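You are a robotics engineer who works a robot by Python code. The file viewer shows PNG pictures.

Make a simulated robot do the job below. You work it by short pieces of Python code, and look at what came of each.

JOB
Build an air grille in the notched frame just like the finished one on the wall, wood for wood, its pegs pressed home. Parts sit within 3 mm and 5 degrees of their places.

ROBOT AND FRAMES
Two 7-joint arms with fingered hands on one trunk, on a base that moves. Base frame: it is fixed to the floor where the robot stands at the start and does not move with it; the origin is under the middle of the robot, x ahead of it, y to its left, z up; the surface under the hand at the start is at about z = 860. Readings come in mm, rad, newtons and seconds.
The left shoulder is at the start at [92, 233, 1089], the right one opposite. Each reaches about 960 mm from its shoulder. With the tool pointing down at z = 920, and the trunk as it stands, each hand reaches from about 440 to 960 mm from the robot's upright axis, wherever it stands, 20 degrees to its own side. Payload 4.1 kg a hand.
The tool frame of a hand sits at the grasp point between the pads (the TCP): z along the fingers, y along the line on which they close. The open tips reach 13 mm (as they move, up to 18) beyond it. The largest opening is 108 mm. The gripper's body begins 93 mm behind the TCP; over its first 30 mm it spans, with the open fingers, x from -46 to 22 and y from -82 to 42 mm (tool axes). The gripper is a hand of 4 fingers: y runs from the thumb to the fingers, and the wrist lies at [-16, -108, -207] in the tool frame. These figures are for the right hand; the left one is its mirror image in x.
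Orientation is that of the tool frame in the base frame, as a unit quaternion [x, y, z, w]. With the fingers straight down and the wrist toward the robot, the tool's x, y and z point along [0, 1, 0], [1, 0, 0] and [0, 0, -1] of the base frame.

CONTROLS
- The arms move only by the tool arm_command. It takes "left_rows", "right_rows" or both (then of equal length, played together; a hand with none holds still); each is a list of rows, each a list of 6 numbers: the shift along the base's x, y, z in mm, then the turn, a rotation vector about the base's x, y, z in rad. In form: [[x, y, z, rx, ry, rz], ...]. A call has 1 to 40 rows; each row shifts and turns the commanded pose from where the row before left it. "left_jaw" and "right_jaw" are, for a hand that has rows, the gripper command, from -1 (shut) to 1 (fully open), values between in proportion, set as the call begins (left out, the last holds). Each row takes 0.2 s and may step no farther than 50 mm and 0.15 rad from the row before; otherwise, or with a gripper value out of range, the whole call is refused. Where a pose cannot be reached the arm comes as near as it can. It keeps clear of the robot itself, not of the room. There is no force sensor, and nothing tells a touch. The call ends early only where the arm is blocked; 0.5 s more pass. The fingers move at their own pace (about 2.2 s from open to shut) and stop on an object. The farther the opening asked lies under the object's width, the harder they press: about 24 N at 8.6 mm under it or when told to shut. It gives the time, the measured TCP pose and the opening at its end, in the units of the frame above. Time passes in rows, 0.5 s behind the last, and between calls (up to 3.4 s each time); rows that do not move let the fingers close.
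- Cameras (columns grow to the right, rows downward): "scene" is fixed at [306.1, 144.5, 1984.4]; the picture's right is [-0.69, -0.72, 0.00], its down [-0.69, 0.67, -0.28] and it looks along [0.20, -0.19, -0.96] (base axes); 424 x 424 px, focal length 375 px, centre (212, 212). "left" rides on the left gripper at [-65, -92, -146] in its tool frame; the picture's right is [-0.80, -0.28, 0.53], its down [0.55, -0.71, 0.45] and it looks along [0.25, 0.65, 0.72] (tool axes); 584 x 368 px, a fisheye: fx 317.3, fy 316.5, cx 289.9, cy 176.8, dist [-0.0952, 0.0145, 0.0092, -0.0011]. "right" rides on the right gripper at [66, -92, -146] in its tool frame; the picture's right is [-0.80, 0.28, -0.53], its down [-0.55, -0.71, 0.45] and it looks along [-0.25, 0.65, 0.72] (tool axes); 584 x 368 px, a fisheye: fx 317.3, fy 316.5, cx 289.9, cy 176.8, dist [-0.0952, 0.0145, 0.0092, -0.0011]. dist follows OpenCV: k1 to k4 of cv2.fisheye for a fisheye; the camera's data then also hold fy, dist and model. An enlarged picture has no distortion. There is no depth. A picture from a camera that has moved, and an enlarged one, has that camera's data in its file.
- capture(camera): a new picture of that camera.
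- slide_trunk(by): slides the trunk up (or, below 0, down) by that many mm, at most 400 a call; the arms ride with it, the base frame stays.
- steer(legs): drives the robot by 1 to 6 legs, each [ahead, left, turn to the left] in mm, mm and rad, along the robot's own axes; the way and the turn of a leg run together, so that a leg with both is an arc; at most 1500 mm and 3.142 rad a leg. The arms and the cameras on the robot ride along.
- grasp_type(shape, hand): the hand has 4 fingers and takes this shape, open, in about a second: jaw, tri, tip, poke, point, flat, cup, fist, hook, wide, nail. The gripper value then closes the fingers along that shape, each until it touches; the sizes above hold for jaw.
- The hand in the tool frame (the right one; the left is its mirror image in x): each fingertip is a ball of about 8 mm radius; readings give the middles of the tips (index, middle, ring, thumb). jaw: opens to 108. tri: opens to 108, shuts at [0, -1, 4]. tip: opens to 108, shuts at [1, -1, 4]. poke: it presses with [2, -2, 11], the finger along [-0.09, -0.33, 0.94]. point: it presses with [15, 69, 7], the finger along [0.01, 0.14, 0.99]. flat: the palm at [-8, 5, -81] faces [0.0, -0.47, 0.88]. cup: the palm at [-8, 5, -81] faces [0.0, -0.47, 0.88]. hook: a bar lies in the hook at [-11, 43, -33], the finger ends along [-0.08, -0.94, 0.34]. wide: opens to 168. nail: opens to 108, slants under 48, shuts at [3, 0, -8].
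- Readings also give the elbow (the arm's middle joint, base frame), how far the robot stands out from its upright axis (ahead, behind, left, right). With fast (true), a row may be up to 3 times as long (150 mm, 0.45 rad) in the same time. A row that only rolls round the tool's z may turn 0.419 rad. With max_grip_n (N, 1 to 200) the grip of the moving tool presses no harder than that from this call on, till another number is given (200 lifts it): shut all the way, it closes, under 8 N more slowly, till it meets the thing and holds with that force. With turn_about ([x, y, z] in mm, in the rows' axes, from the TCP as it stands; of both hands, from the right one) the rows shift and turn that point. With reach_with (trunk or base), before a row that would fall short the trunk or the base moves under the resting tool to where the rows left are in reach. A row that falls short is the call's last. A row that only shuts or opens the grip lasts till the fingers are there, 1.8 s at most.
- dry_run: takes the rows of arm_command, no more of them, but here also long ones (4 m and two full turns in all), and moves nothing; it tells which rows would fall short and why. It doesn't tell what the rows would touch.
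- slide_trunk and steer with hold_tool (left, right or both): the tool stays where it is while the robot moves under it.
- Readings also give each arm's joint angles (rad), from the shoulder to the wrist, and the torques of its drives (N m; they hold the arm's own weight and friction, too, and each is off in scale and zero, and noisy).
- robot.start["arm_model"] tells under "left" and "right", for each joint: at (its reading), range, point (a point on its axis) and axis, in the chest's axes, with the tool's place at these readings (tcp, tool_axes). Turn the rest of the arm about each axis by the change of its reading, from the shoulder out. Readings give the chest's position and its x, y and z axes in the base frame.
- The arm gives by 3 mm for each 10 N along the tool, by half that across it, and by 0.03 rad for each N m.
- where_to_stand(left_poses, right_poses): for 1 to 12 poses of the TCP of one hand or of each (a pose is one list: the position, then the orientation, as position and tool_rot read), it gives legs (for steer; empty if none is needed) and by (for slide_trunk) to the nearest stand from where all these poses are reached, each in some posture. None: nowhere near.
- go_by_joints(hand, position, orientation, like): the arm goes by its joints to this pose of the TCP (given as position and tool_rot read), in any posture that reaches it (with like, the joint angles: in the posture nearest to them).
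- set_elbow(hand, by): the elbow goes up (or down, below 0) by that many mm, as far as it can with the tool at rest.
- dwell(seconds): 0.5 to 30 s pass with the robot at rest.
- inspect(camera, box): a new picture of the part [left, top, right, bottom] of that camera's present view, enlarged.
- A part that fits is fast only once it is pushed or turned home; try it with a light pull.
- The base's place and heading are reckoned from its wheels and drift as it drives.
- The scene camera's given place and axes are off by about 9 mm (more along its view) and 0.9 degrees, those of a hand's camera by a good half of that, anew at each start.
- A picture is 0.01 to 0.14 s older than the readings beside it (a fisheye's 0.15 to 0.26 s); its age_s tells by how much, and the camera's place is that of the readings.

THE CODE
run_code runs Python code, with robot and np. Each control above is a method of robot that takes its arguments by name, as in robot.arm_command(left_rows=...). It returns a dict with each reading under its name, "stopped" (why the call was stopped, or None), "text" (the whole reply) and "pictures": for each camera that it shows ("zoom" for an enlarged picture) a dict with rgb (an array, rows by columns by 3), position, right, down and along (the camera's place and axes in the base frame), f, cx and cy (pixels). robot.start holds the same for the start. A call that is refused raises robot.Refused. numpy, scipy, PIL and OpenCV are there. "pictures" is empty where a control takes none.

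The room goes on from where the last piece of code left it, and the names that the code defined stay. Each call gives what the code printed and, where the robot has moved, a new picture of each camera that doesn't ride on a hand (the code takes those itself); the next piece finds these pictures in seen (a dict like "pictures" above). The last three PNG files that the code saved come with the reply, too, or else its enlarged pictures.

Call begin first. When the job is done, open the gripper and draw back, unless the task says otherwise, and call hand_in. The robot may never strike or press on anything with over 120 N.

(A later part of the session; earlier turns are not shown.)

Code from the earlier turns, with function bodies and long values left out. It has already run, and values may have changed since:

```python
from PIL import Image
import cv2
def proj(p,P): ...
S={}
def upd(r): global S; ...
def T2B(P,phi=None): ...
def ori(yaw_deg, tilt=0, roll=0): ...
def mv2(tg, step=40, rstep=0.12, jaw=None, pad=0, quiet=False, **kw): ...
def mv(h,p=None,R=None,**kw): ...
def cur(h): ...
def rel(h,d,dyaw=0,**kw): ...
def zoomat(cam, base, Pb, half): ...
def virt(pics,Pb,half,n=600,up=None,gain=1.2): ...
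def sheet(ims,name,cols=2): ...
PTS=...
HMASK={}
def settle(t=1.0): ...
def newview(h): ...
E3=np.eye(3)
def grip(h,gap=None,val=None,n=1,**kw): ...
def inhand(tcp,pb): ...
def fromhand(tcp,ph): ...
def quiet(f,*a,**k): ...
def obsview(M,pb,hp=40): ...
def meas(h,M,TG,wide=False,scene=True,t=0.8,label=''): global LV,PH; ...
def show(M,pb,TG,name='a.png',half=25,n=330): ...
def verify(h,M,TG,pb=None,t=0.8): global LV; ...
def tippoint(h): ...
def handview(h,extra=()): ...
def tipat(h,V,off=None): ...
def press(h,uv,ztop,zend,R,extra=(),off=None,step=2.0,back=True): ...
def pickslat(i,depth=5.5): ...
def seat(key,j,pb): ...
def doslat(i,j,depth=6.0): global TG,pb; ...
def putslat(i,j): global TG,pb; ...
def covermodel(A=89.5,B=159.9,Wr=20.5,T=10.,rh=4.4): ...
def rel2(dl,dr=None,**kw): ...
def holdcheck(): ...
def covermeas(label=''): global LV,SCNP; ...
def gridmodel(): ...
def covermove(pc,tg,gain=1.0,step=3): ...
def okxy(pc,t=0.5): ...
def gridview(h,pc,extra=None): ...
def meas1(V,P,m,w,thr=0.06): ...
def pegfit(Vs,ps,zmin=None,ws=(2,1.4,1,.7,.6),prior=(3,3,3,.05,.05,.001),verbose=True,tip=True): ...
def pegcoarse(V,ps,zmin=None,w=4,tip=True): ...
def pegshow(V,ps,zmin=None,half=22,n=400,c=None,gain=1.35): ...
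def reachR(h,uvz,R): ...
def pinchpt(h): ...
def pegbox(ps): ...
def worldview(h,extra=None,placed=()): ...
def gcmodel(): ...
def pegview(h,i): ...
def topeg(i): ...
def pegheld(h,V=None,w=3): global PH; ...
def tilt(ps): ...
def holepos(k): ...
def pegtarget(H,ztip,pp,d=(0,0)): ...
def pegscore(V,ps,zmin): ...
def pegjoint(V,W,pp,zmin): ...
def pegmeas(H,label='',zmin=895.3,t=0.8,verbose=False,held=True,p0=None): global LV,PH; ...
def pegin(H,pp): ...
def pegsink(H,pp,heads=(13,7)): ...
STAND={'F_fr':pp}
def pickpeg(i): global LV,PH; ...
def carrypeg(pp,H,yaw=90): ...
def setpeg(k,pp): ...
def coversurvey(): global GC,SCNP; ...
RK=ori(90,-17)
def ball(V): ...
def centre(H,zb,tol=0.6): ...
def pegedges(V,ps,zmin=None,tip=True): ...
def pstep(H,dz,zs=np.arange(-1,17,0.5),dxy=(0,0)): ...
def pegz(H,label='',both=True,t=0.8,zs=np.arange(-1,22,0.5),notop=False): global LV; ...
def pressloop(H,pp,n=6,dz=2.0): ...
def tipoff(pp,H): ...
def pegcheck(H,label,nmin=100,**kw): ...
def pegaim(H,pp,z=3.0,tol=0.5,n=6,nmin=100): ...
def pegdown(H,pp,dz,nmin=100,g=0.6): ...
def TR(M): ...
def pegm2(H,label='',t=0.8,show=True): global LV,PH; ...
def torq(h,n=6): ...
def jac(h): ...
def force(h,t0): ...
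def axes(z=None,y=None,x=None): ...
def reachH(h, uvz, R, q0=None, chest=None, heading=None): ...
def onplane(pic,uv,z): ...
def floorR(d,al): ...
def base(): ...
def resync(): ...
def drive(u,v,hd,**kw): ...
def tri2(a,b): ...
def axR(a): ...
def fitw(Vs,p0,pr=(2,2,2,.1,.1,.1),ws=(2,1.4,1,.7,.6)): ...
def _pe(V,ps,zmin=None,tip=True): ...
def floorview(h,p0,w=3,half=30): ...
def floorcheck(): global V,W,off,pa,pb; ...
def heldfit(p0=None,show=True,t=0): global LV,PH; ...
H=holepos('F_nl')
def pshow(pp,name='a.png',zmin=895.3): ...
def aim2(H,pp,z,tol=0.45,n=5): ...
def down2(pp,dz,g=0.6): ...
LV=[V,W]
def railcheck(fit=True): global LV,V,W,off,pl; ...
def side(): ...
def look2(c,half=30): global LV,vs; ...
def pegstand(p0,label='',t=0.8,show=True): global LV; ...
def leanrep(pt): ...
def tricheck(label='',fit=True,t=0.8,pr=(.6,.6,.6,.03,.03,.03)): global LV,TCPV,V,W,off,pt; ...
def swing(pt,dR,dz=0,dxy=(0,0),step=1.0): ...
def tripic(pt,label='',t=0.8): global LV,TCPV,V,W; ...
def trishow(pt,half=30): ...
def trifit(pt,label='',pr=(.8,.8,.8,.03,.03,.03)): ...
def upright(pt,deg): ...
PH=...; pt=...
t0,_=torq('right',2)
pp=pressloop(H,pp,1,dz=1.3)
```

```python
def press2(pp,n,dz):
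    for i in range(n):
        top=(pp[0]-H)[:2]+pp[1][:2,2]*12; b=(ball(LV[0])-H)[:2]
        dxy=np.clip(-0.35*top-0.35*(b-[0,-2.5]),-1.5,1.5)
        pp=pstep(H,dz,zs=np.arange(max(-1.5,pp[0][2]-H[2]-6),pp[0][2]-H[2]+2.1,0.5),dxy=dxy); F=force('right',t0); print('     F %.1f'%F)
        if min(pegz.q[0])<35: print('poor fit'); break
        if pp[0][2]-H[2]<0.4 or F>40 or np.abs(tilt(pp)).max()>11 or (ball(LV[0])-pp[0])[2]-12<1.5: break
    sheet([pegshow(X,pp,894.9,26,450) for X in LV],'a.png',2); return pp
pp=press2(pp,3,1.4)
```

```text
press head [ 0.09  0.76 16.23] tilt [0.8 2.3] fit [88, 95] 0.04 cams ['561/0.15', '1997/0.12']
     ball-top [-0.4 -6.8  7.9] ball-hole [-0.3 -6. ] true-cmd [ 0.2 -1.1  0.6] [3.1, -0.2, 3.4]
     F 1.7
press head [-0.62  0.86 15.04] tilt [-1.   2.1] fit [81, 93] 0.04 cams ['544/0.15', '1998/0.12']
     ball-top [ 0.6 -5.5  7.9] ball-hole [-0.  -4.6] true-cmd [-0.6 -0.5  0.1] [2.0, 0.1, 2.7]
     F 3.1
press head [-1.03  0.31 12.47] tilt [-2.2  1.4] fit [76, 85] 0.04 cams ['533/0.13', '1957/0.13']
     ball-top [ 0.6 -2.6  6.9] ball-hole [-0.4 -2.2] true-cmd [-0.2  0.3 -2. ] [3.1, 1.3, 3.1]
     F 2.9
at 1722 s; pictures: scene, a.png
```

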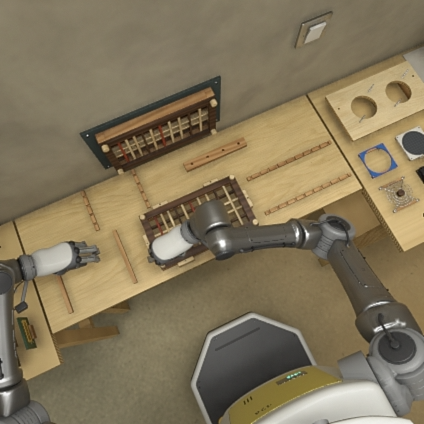

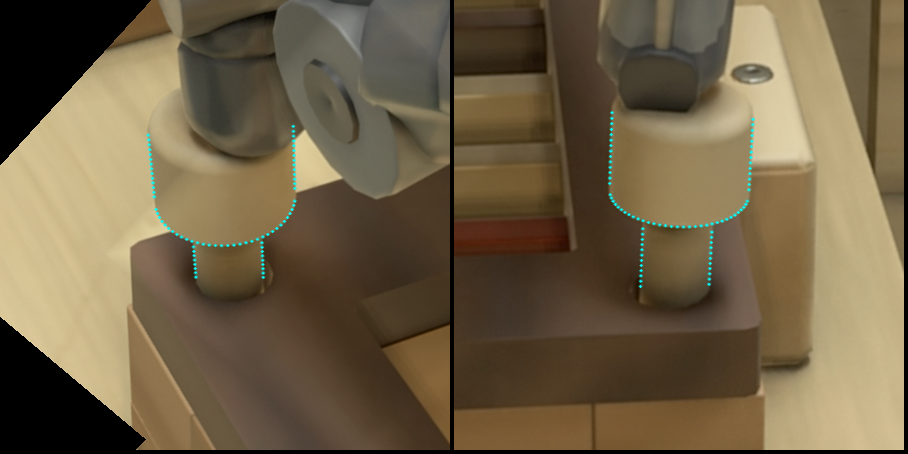

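```python
quiet(rel,'right',(-0.5,-0.3,0),step=1,pad=0); pp=press2(pp,4,1.9)
```

```text
press head [-0.57 -0.75 11.64] tilt [-1.4 -1.5] fit [71, 85] 0.04 cams ['546/0.12', '1966/0.11']
     ball-top [ 0.5 -3.   7. ] ball-hole [-0.  -3.8] true-cmd [0.1 0.5 0.1] [2.7, 0.1, 3.7]
     F 2.4
press head [-0.22  0.99 10.46] tilt [0.3 5.3] fit [70, 77] 0.04 cams ['532/0.12', '1933/0.12']
     ball-top [ 1.5 -3.2  6.5] ball-hole [ 1.3 -2.2] true-cmd [ 0.4  0.2 -0.3] [1.9, 1.3, 3.4]
     F 1.6
press head [-0.37  0.75  9.3 ] tilt [-0.6  2.6] fit [67, 75] 0.03 cams ['548/0.12', '1952/0.12']
     ball-top [ 1.4 -4.   6. ] ball-hole [ 1.  -3.3] true-cmd [0.5 0.5 0.3] [1.9, 0.7, 3.6]
     F 4.6
press head [-0.68  0.36  9.04] tilt [-1.3  2.4] fit [63, 75] 0.03 cams ['544/0.13', '1958/0.12']
     ball-top [ 0.9 -2.9  5.5] ball-hole [ 0.2 -2.5] true-cmd [ 0.2 -0.1  1.5] [2.2, 2.1, 4.2]
     F 3.7
at 1729 s; pictures: scene, a.png
```

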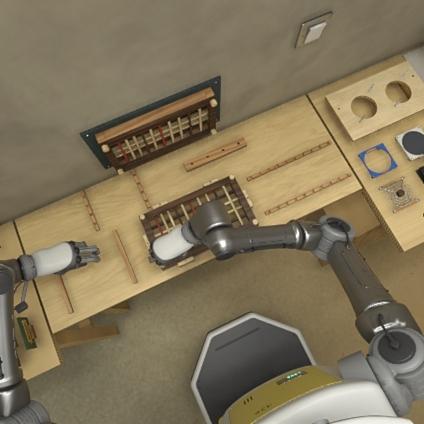

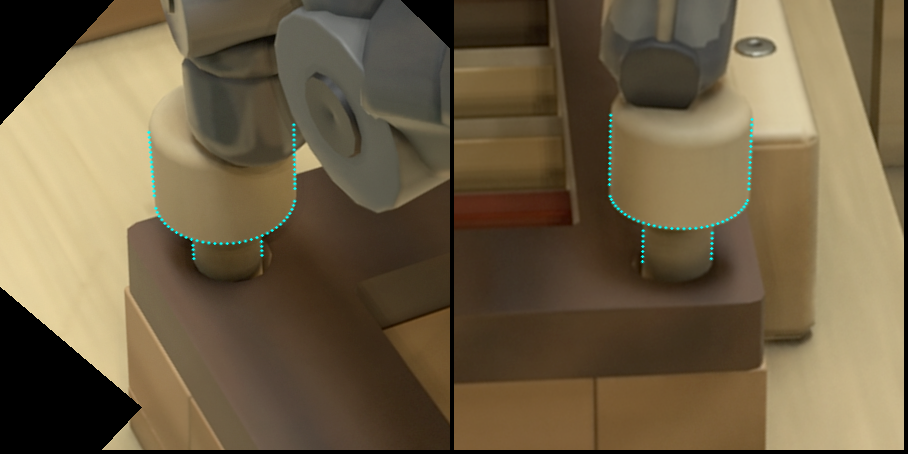

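```python
quiet(rel,'right',(-0.8,0,0),step=1,pad=0); pp=press2(pp,5,2.2)
```

```text
press head [-0.65  1.54  8.54] tilt [-1.7  4. ] fit [68, 73] 0.04 cams ['543/0.12', '1948/0.11']
     ball-top [ 0.2 -2.9  5.5] ball-hole [-0.5 -1.4] true-cmd [-0.1  0.3  3.2] [2.1, 3.6, 4.6]
     F 7.4
press head [-0.24  1.15  7.92] tilt [-0.1  4.8] fit [69, 70] 0.03 cams ['548/0.13', '1931/0.12']
     ball-top [ 1.7 -3.   5.5] ball-hole [ 1.5 -1.9] true-cmd [0.3 0.9 3.9] [1.0, 4.0, 3.8]
     F 10.7
press head [-0.42 -0.47  4.43] tilt [-0.9  0.5] fit [60, 63] 0.04 cams ['562/0.13', '1902/0.13']
     ball-top [ 1.6 -3.3  5.6] ball-hole [ 1.2 -3.8] true-cmd [ 0.4 -0.   2.8] [1.0, 4.0, 3.8]
     F 9.4
press head [-0.6  -0.31  1.95] tilt [-2.   0.2] fit [59, 61] 0.04 cams ['542/0.13', '1868/0.12']
     ball-top [-0.  -3.3  5.4] ball-hole [-0.6 -3.6] true-cmd [0.1 0.7 2.8] [2.3, 2.8, 4.0]
     F 10.2
press head [-0.36 -0.44  0.46] tilt [-0.7  2.6] fit [59, 61] 0.06 cams ['545/0.13', '1864/0.12']
     ball-top [ 0.6 -0.8  6.1] ball-hole [ 0.2 -1.2] true-cmd [0.1 0.8 4.1] [2.1, 4.5, 4.4]
     F 9.3
at 1738 s; pictures: scene, a.png
```

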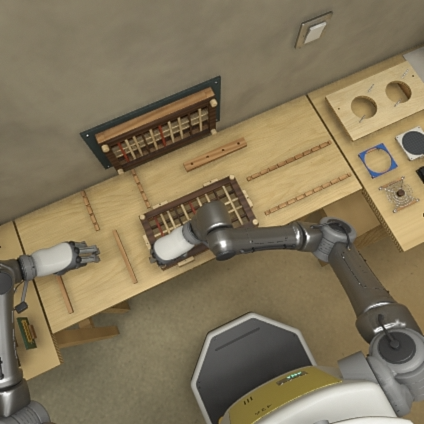

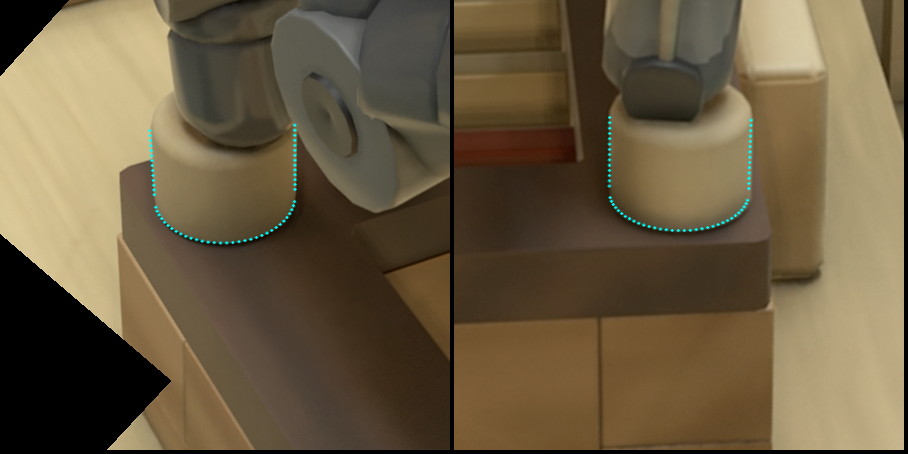

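```python
for i in range(2):
    pp=pstep(H,2.3,zs=np.arange(-1,3,0.5),dxy=(0,-0.7)); print('F',force('right',t0))
quiet(rel,'right',(0,0,12),step=1.5,pad=0); quiet(rel,'right',(0,0,18),step=4,pad=1)
pp=pegz(H,'after',zs=np.arange(-1,8,0.5)); STAND['F_nl']=pp
sheet([pegshow(X,pp,894.9,26,450) for X in LV],'a.png',2)
```

```text
press head [-0.21 -0.61  0.66] tilt [-1.6 -4.1] fit [58, 59] 0.10 cams ['536/0.13', '1837/0.11']
     ball-top [ 0.1 -3.1  4.2] ball-hole [-0.1 -3.7] true-cmd [0.5 2.4 4.8] [2.8, 1.3, 3.6]
F 12.479581800311328
press head [-0.3  -0.99  0.7 ] tilt [-1.3 -2.7] fit [57, 58] 0.08 cams ['560/0.12', '1854/0.12']
     ball-top [ 1.1 -2.3  3.3] ball-hole [ 0.8 -3.3] true-cmd [0.6 2.3 6.6] [1.9, 2.3, 4.2]
F 17.541096471273995
after head [-0.06 -0.06  0.27] tilt [-0.6 -5.7] fit [87, 86] 0.10 cams ['566/0.13', '2067/0.14']
at 1746 s; pictures: scene, a.png
```

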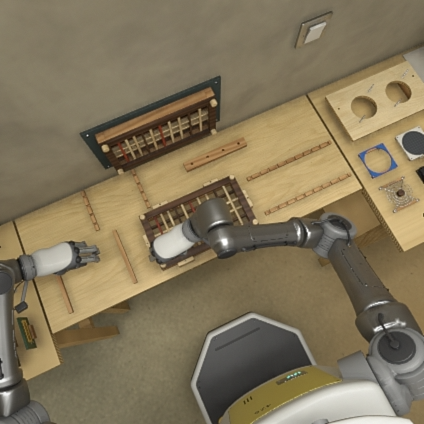

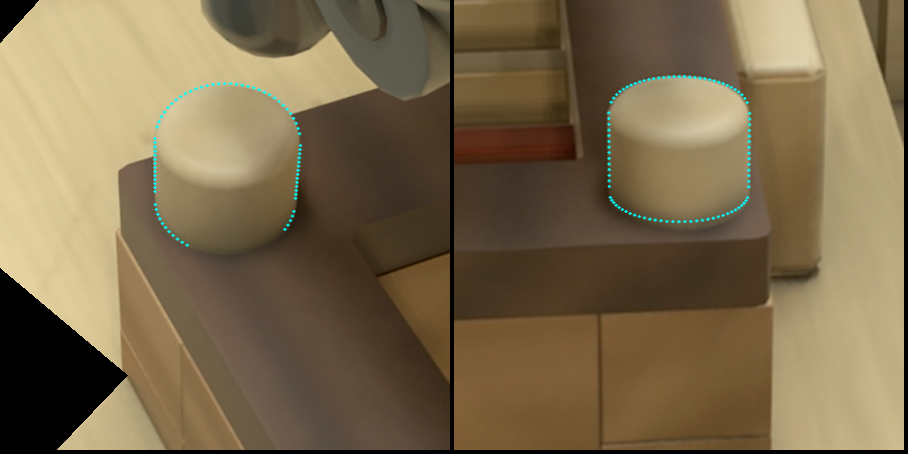

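```python
def homecheck(k,Vs):
    Hk=holepos(k); p0=(np.r_[PTS[k][:2],895.],E3); ims=[]
    for X in Vs: HMASK.pop(X.cam,None); X.add(zoomat(X.cam,X.pic(),T2B(Hk+[0,0,6]),18))
    p=pegfit(Vs,p0,zmin=893,prior=(.6,.6,.6,.02,.02,.02),ws=(.7,.6,.5),verbose=False,tip=False); print(k,'head',np.round(p[0]-p0[0],2),'tilt',tilt(p),pegfit.q[0],'%.2f'%pegfit.q[1])
    for X in Vs:
        v=virt([X.pic(X.pics[-1])],T2B(Hk+[0,0,6]),15,400,None,1.5); im=v['rgb'].copy(); ims.append(im.copy())
        for u in proj(v,T2B(pegedges(X,(np.r_[p[0][:2],895.],E3),893)[0][::2])): cv2.circle(im,(int(u[0]*16),int(u[1]*16)),16,(0,255,255),-1,cv2.LINE_AA,4)
        ims.append(im)
    return ims
quiet(rel,'right',(0,-25,20),step=6); settle(0.8)
Vs=[worldview('right'),worldview('left')]
sheet(homecheck('F_nl',Vs),'a.png',4)
```

```text
F_nl head [ 0.15 -0.08  0.13] tilt [-0.4 -0.9] [80, 82] 0.07
at 1748 s; pictures: scene, a.png
```

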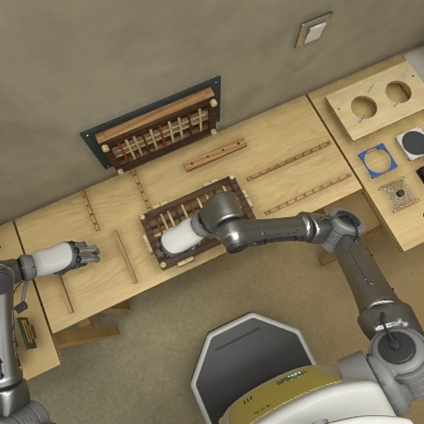

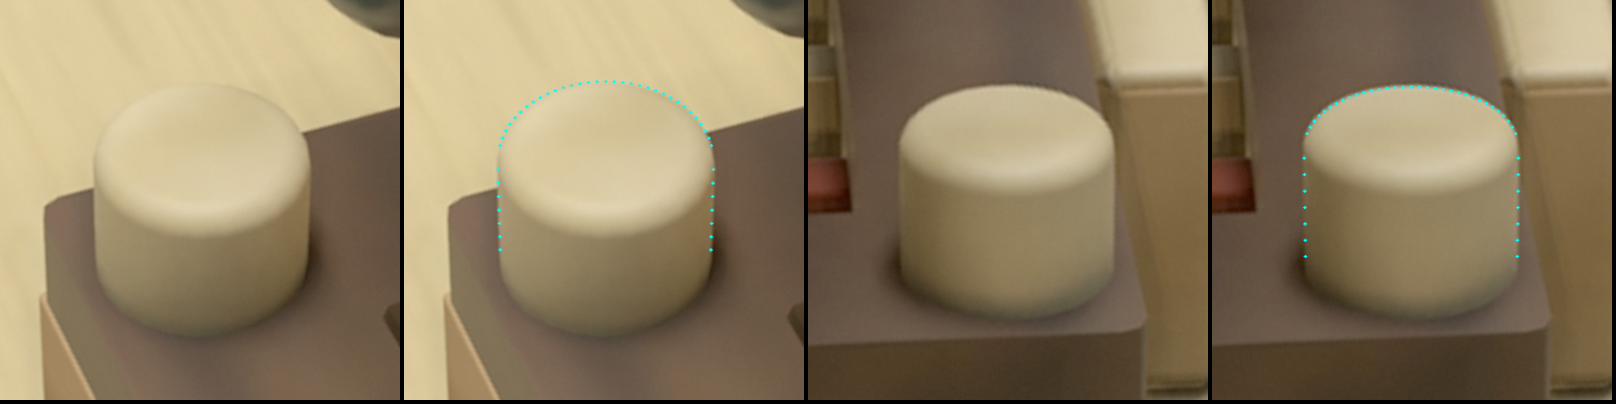

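```python
ims=[]
quiet(mv,'right',[585,255,975],RK,step=20); quiet(mv,'left',[650,490,975],ori(-90,-22),step=20); settle(0.8)
Vs=[worldview('right'),worldview('left')]; r=homecheck('F_fl',Vs); ims+=[r[0],r[2]]
quiet(mv,'right',[600,-25,975],RK,step=25); quiet(mv,'left',[650,265,980],ori(-90,-22),step=20); settle(0.8)
Vs=[worldview('right'),worldview('left')]; r=homecheck('F_fr',Vs); ims+=[r[0],r[2]]
quiet(mv,'right',[460,-25,975],RK,step=25); quiet(mv,'left',[540,275,980],ori(-90,-22),step=20); settle(0.8)
Vs=[worldview('right'),worldview('left')]; r=homecheck('F_nr',Vs); ims+=[r[0],r[2]]
sheet(ims,'a.png',4)
quiet(mv,'right',[530,10,975],RK,step=25); quiet(mv,'left',[540,310,980],ori(-90,-22),step=20); settle(0.8)
r=coversurvey()
```

```text
F_fl head [ 0.1  -0.12 -0.11] tilt [-0.1 -0.5] [75, 91] 0.04
F_fr head [ 0.19  0.05 -0.13] tilt [-0.   0.3] [78, 75] 0.05
F_nr head [ 0.21 -0.19 -0.12] tilt [0.7 2.4] [74, 82] 0.10
  cam left n 1872 med 0.131 d [ 2.9 -2.7 -0.6] [-0.    0.18 -0.61] sd [0.11 0.06 0.15]
  cam right n 1950 med 0.132 d [-3.8 -1.6 -2.2] [ 0.04  0.01 -0.48] sd [0.11 0.05 0.13]
  cam scene n 1863 med 0.094 d [ 0.5  1.2 -0. ] [ 0.    0.   -0.25] sd [0.12 0.13 0.05]
  fit n [566, 572, 719] med 0.099 sd [0.02 0.02 0.02 0.01 0.02 0.01]
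cover [ 0.2   0.11 -0.  ] rot [-0.    0.04 -0.12]
at 1769 s; pictures: scene, a.png
```

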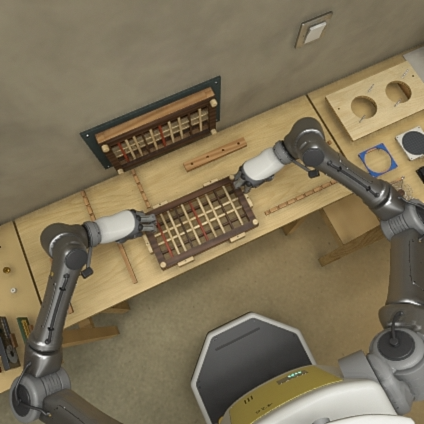

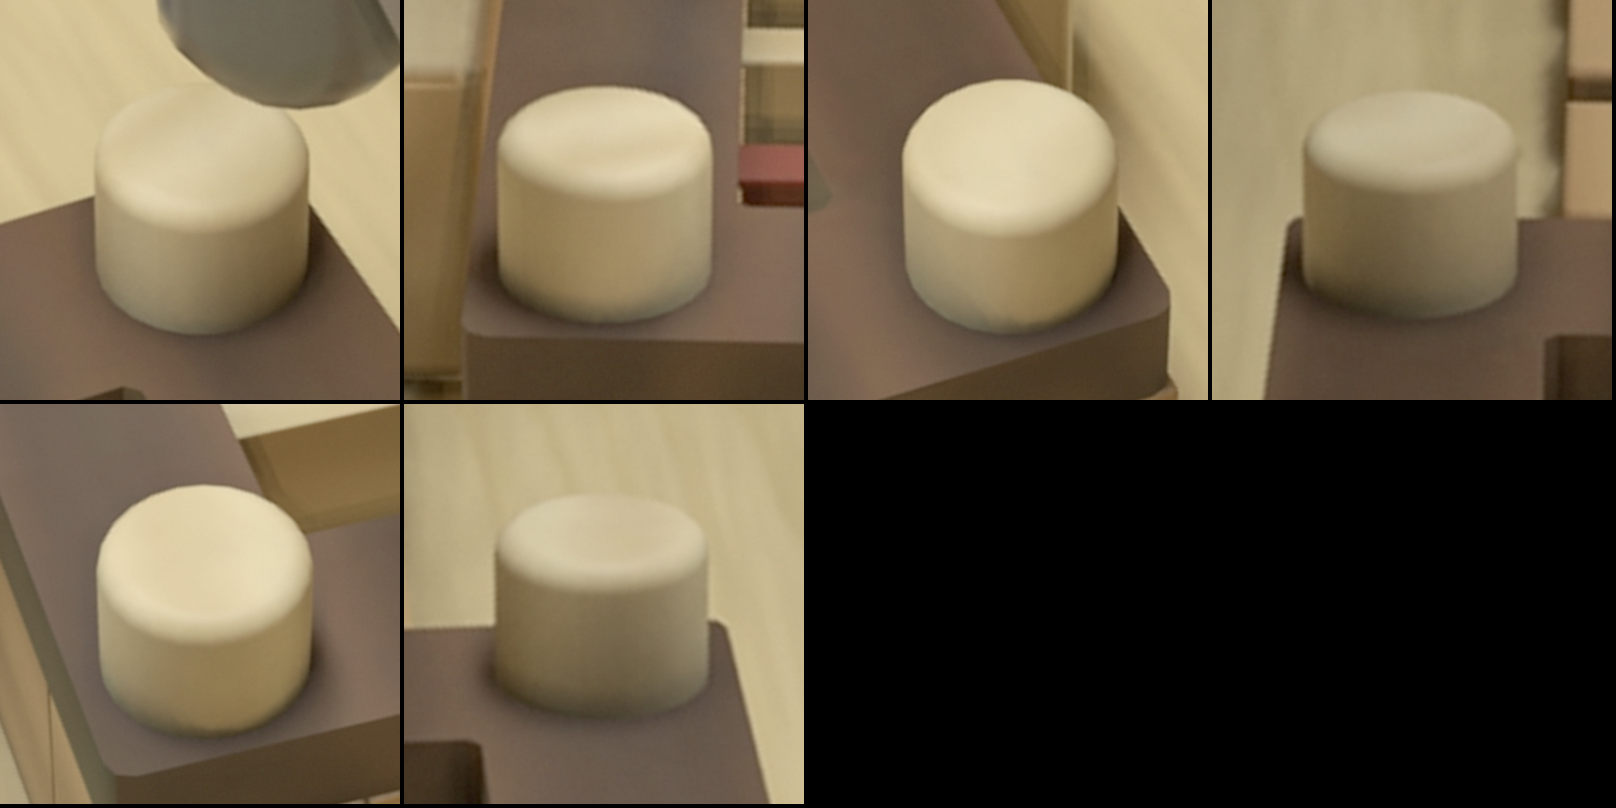

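```python
quiet(mv2,{'right':([500,-40,1070],ori(80,0,0)),'left':([500,400,1070],ori(-80,-10,0))},step=20,rstep=0.08)
for h in('right','left'):
    upd(robot.grasp_type(shape='jaw',hand=h)); grip(h,val=1,n=2)
drive(-290,160,0); settle(1.5)
# face the wall model with the right camera
r=reachH('right',[330,60,1020],ori(25,-35,0),heading=0); print(np.round(r[0],2),r[1:])
if r[1]<1 and r[2]>0.1: quiet(mv,'right',[330,60,1020],ori(25,-35,0),step=20,rstep=0.08)
settle(0.8); X=newview('right'); c=np.array([746,164,1040.]); X.add(zoomat('right',X.pic(),T2B(c),190))
wall=virt([X.pic(X.pics[-1])],T2B(c),185,800,T2B([0,0,1.]),1.5)['rgb']
sp=newview('scene'); c2=np.array([525.4,162.2,895]); sp.add(zoomat('scene',sp.pic(),T2B(c2),200))
mine=virt([sp.pic(sp.pics[-1])],T2B(c2),185,800,T2B([1,0,0.]),1.3)['rgb']
sheet([wall[130:670],mine[130:670]],'a.png',1)
st=np.asarray(robot.start['pictures']['scene']['rgb']).astype(np.uint8); nw=np.asarray(sp.pic()['rgb']).astype(np.uint8)
Image.fromarray(np.hstack([st,nw])).resize((1696,848),Image.BICUBIC).save('b.png')
```

```text
right gap 104.0 [[9.1, 58.3, 4.0], [-10.2, 60.9, 4.0], [-27.0, 62.5, 0.2], [-7.1, -61.5, 2.8]]
left gap 104.6 [[-9.2, 58.9, 4.8], [8.8, 61.7, 4.0], [27.5, 62.6, -0.2], [6.5, -61.0, 2.0]]
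stopped None base (array([-288.069,  160.103]), -0.507607239317167) [618.0, 289.0, 633.0, 618.0]
[ 0.49  0.7  -0.69  2.28  0.08 -1.05  0.83] (0.0, 0.24, array([ -17., -289.,  966.]), array([ 149.,  -42., 1127.]))
at 1782 s; pictures: scene, a.png, b.png
```

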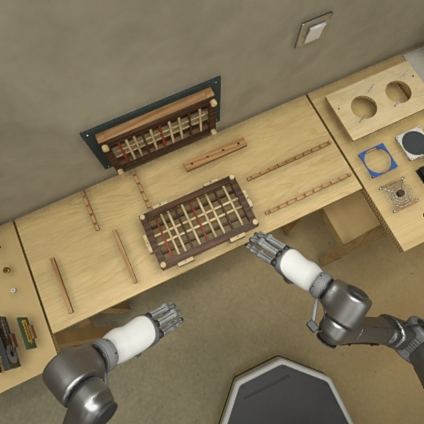

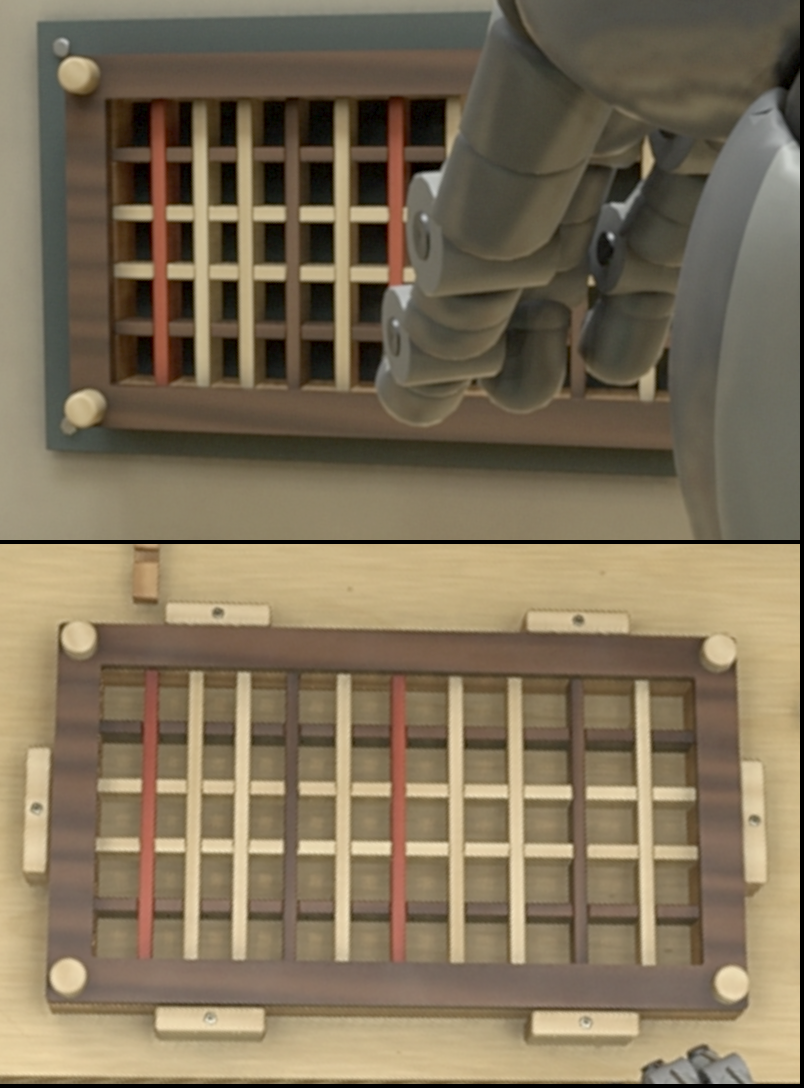

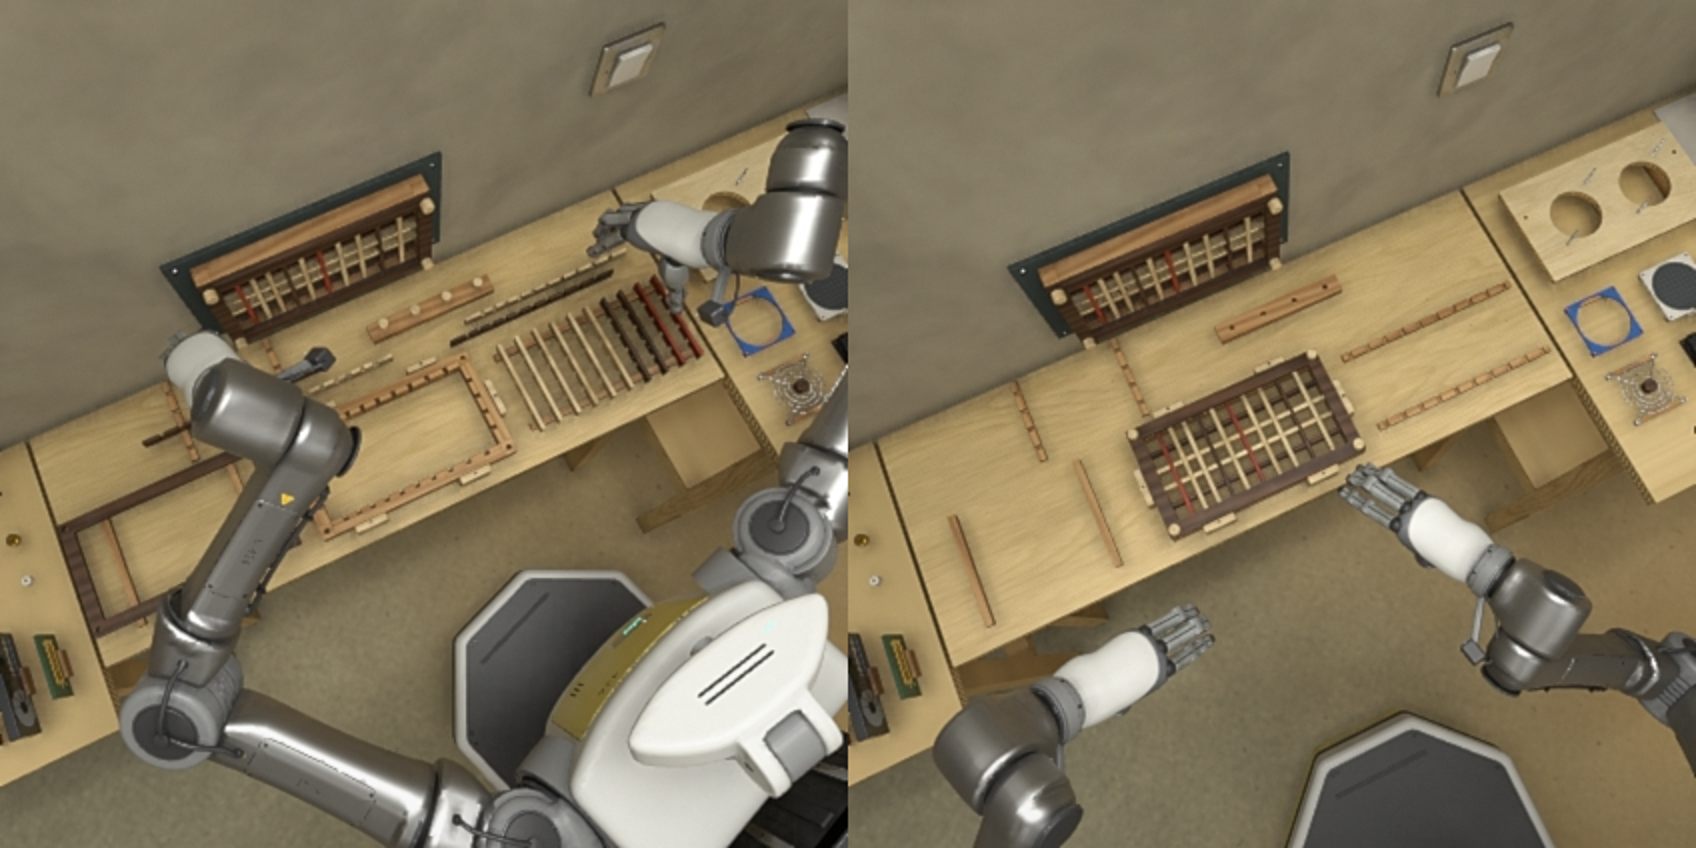

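```python
r=reachH('right',[290,-60,1030],ori(-5,-35,0),heading=0); print(np.round(r[0],2),r[1:])
quiet(mv,'right',[290,-60,1030],ori(5,-35,0),step=15,rstep=0.06); settle(2.0)
X=newview('right'); X.add(zoomat('right',X.pic(),T2B(c),190))
wall=virt([X.pic(X.pics[-1])],T2B(c),185,800,T2B([0,0,1.]),1.5)['rgb']
sp=newview('scene'); sp.add(zoomat('scene',sp.pic(),T2B(c2),200))
mine=virt([sp.pic(sp.pics[-1])],T2B(c2),185,800,T2B([1,0,0.]),1.3)['rgb']
sheet([wall[130:670],mine[130:670]],'a.png',1); print(cur('right'),cur('left'),S['right_finger_gap'],S['left_finger_gap'])
```

```text
[ 0.26  0.29 -0.38  2.41 -0.31 -1.46  0.55] (0.0, 0.11, array([ -86., -168.,  868.]), array([  82.,  -58., 1137.]))
[ 290.  -60. 1030.] [ 279.868  375.957 1070.6  ] 104.0 104.6
at 1786 s; pictures: scene, a.png
```

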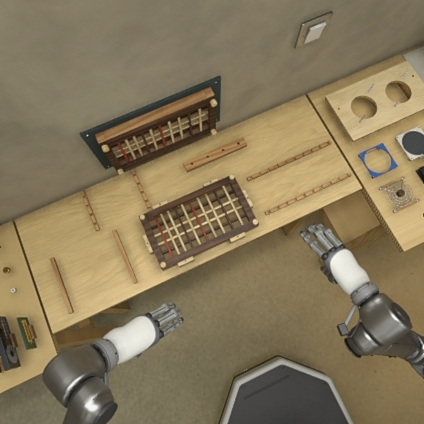

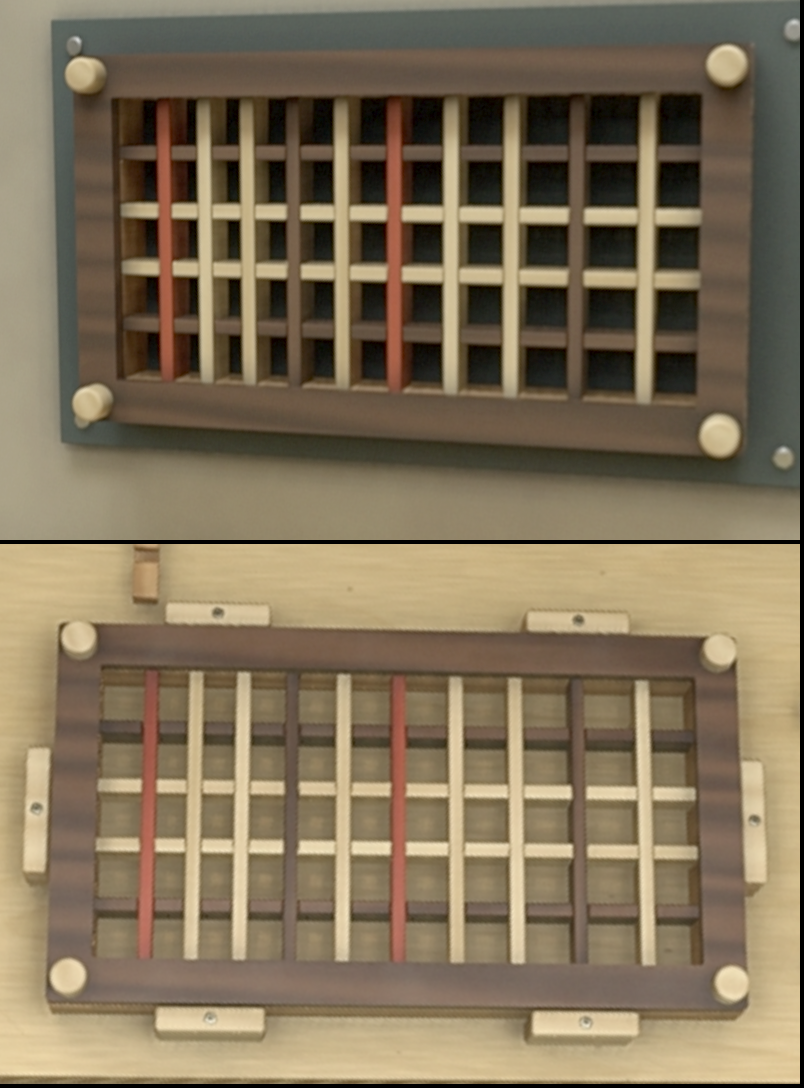

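Request:
hand_in()

```text
Handed in.
```

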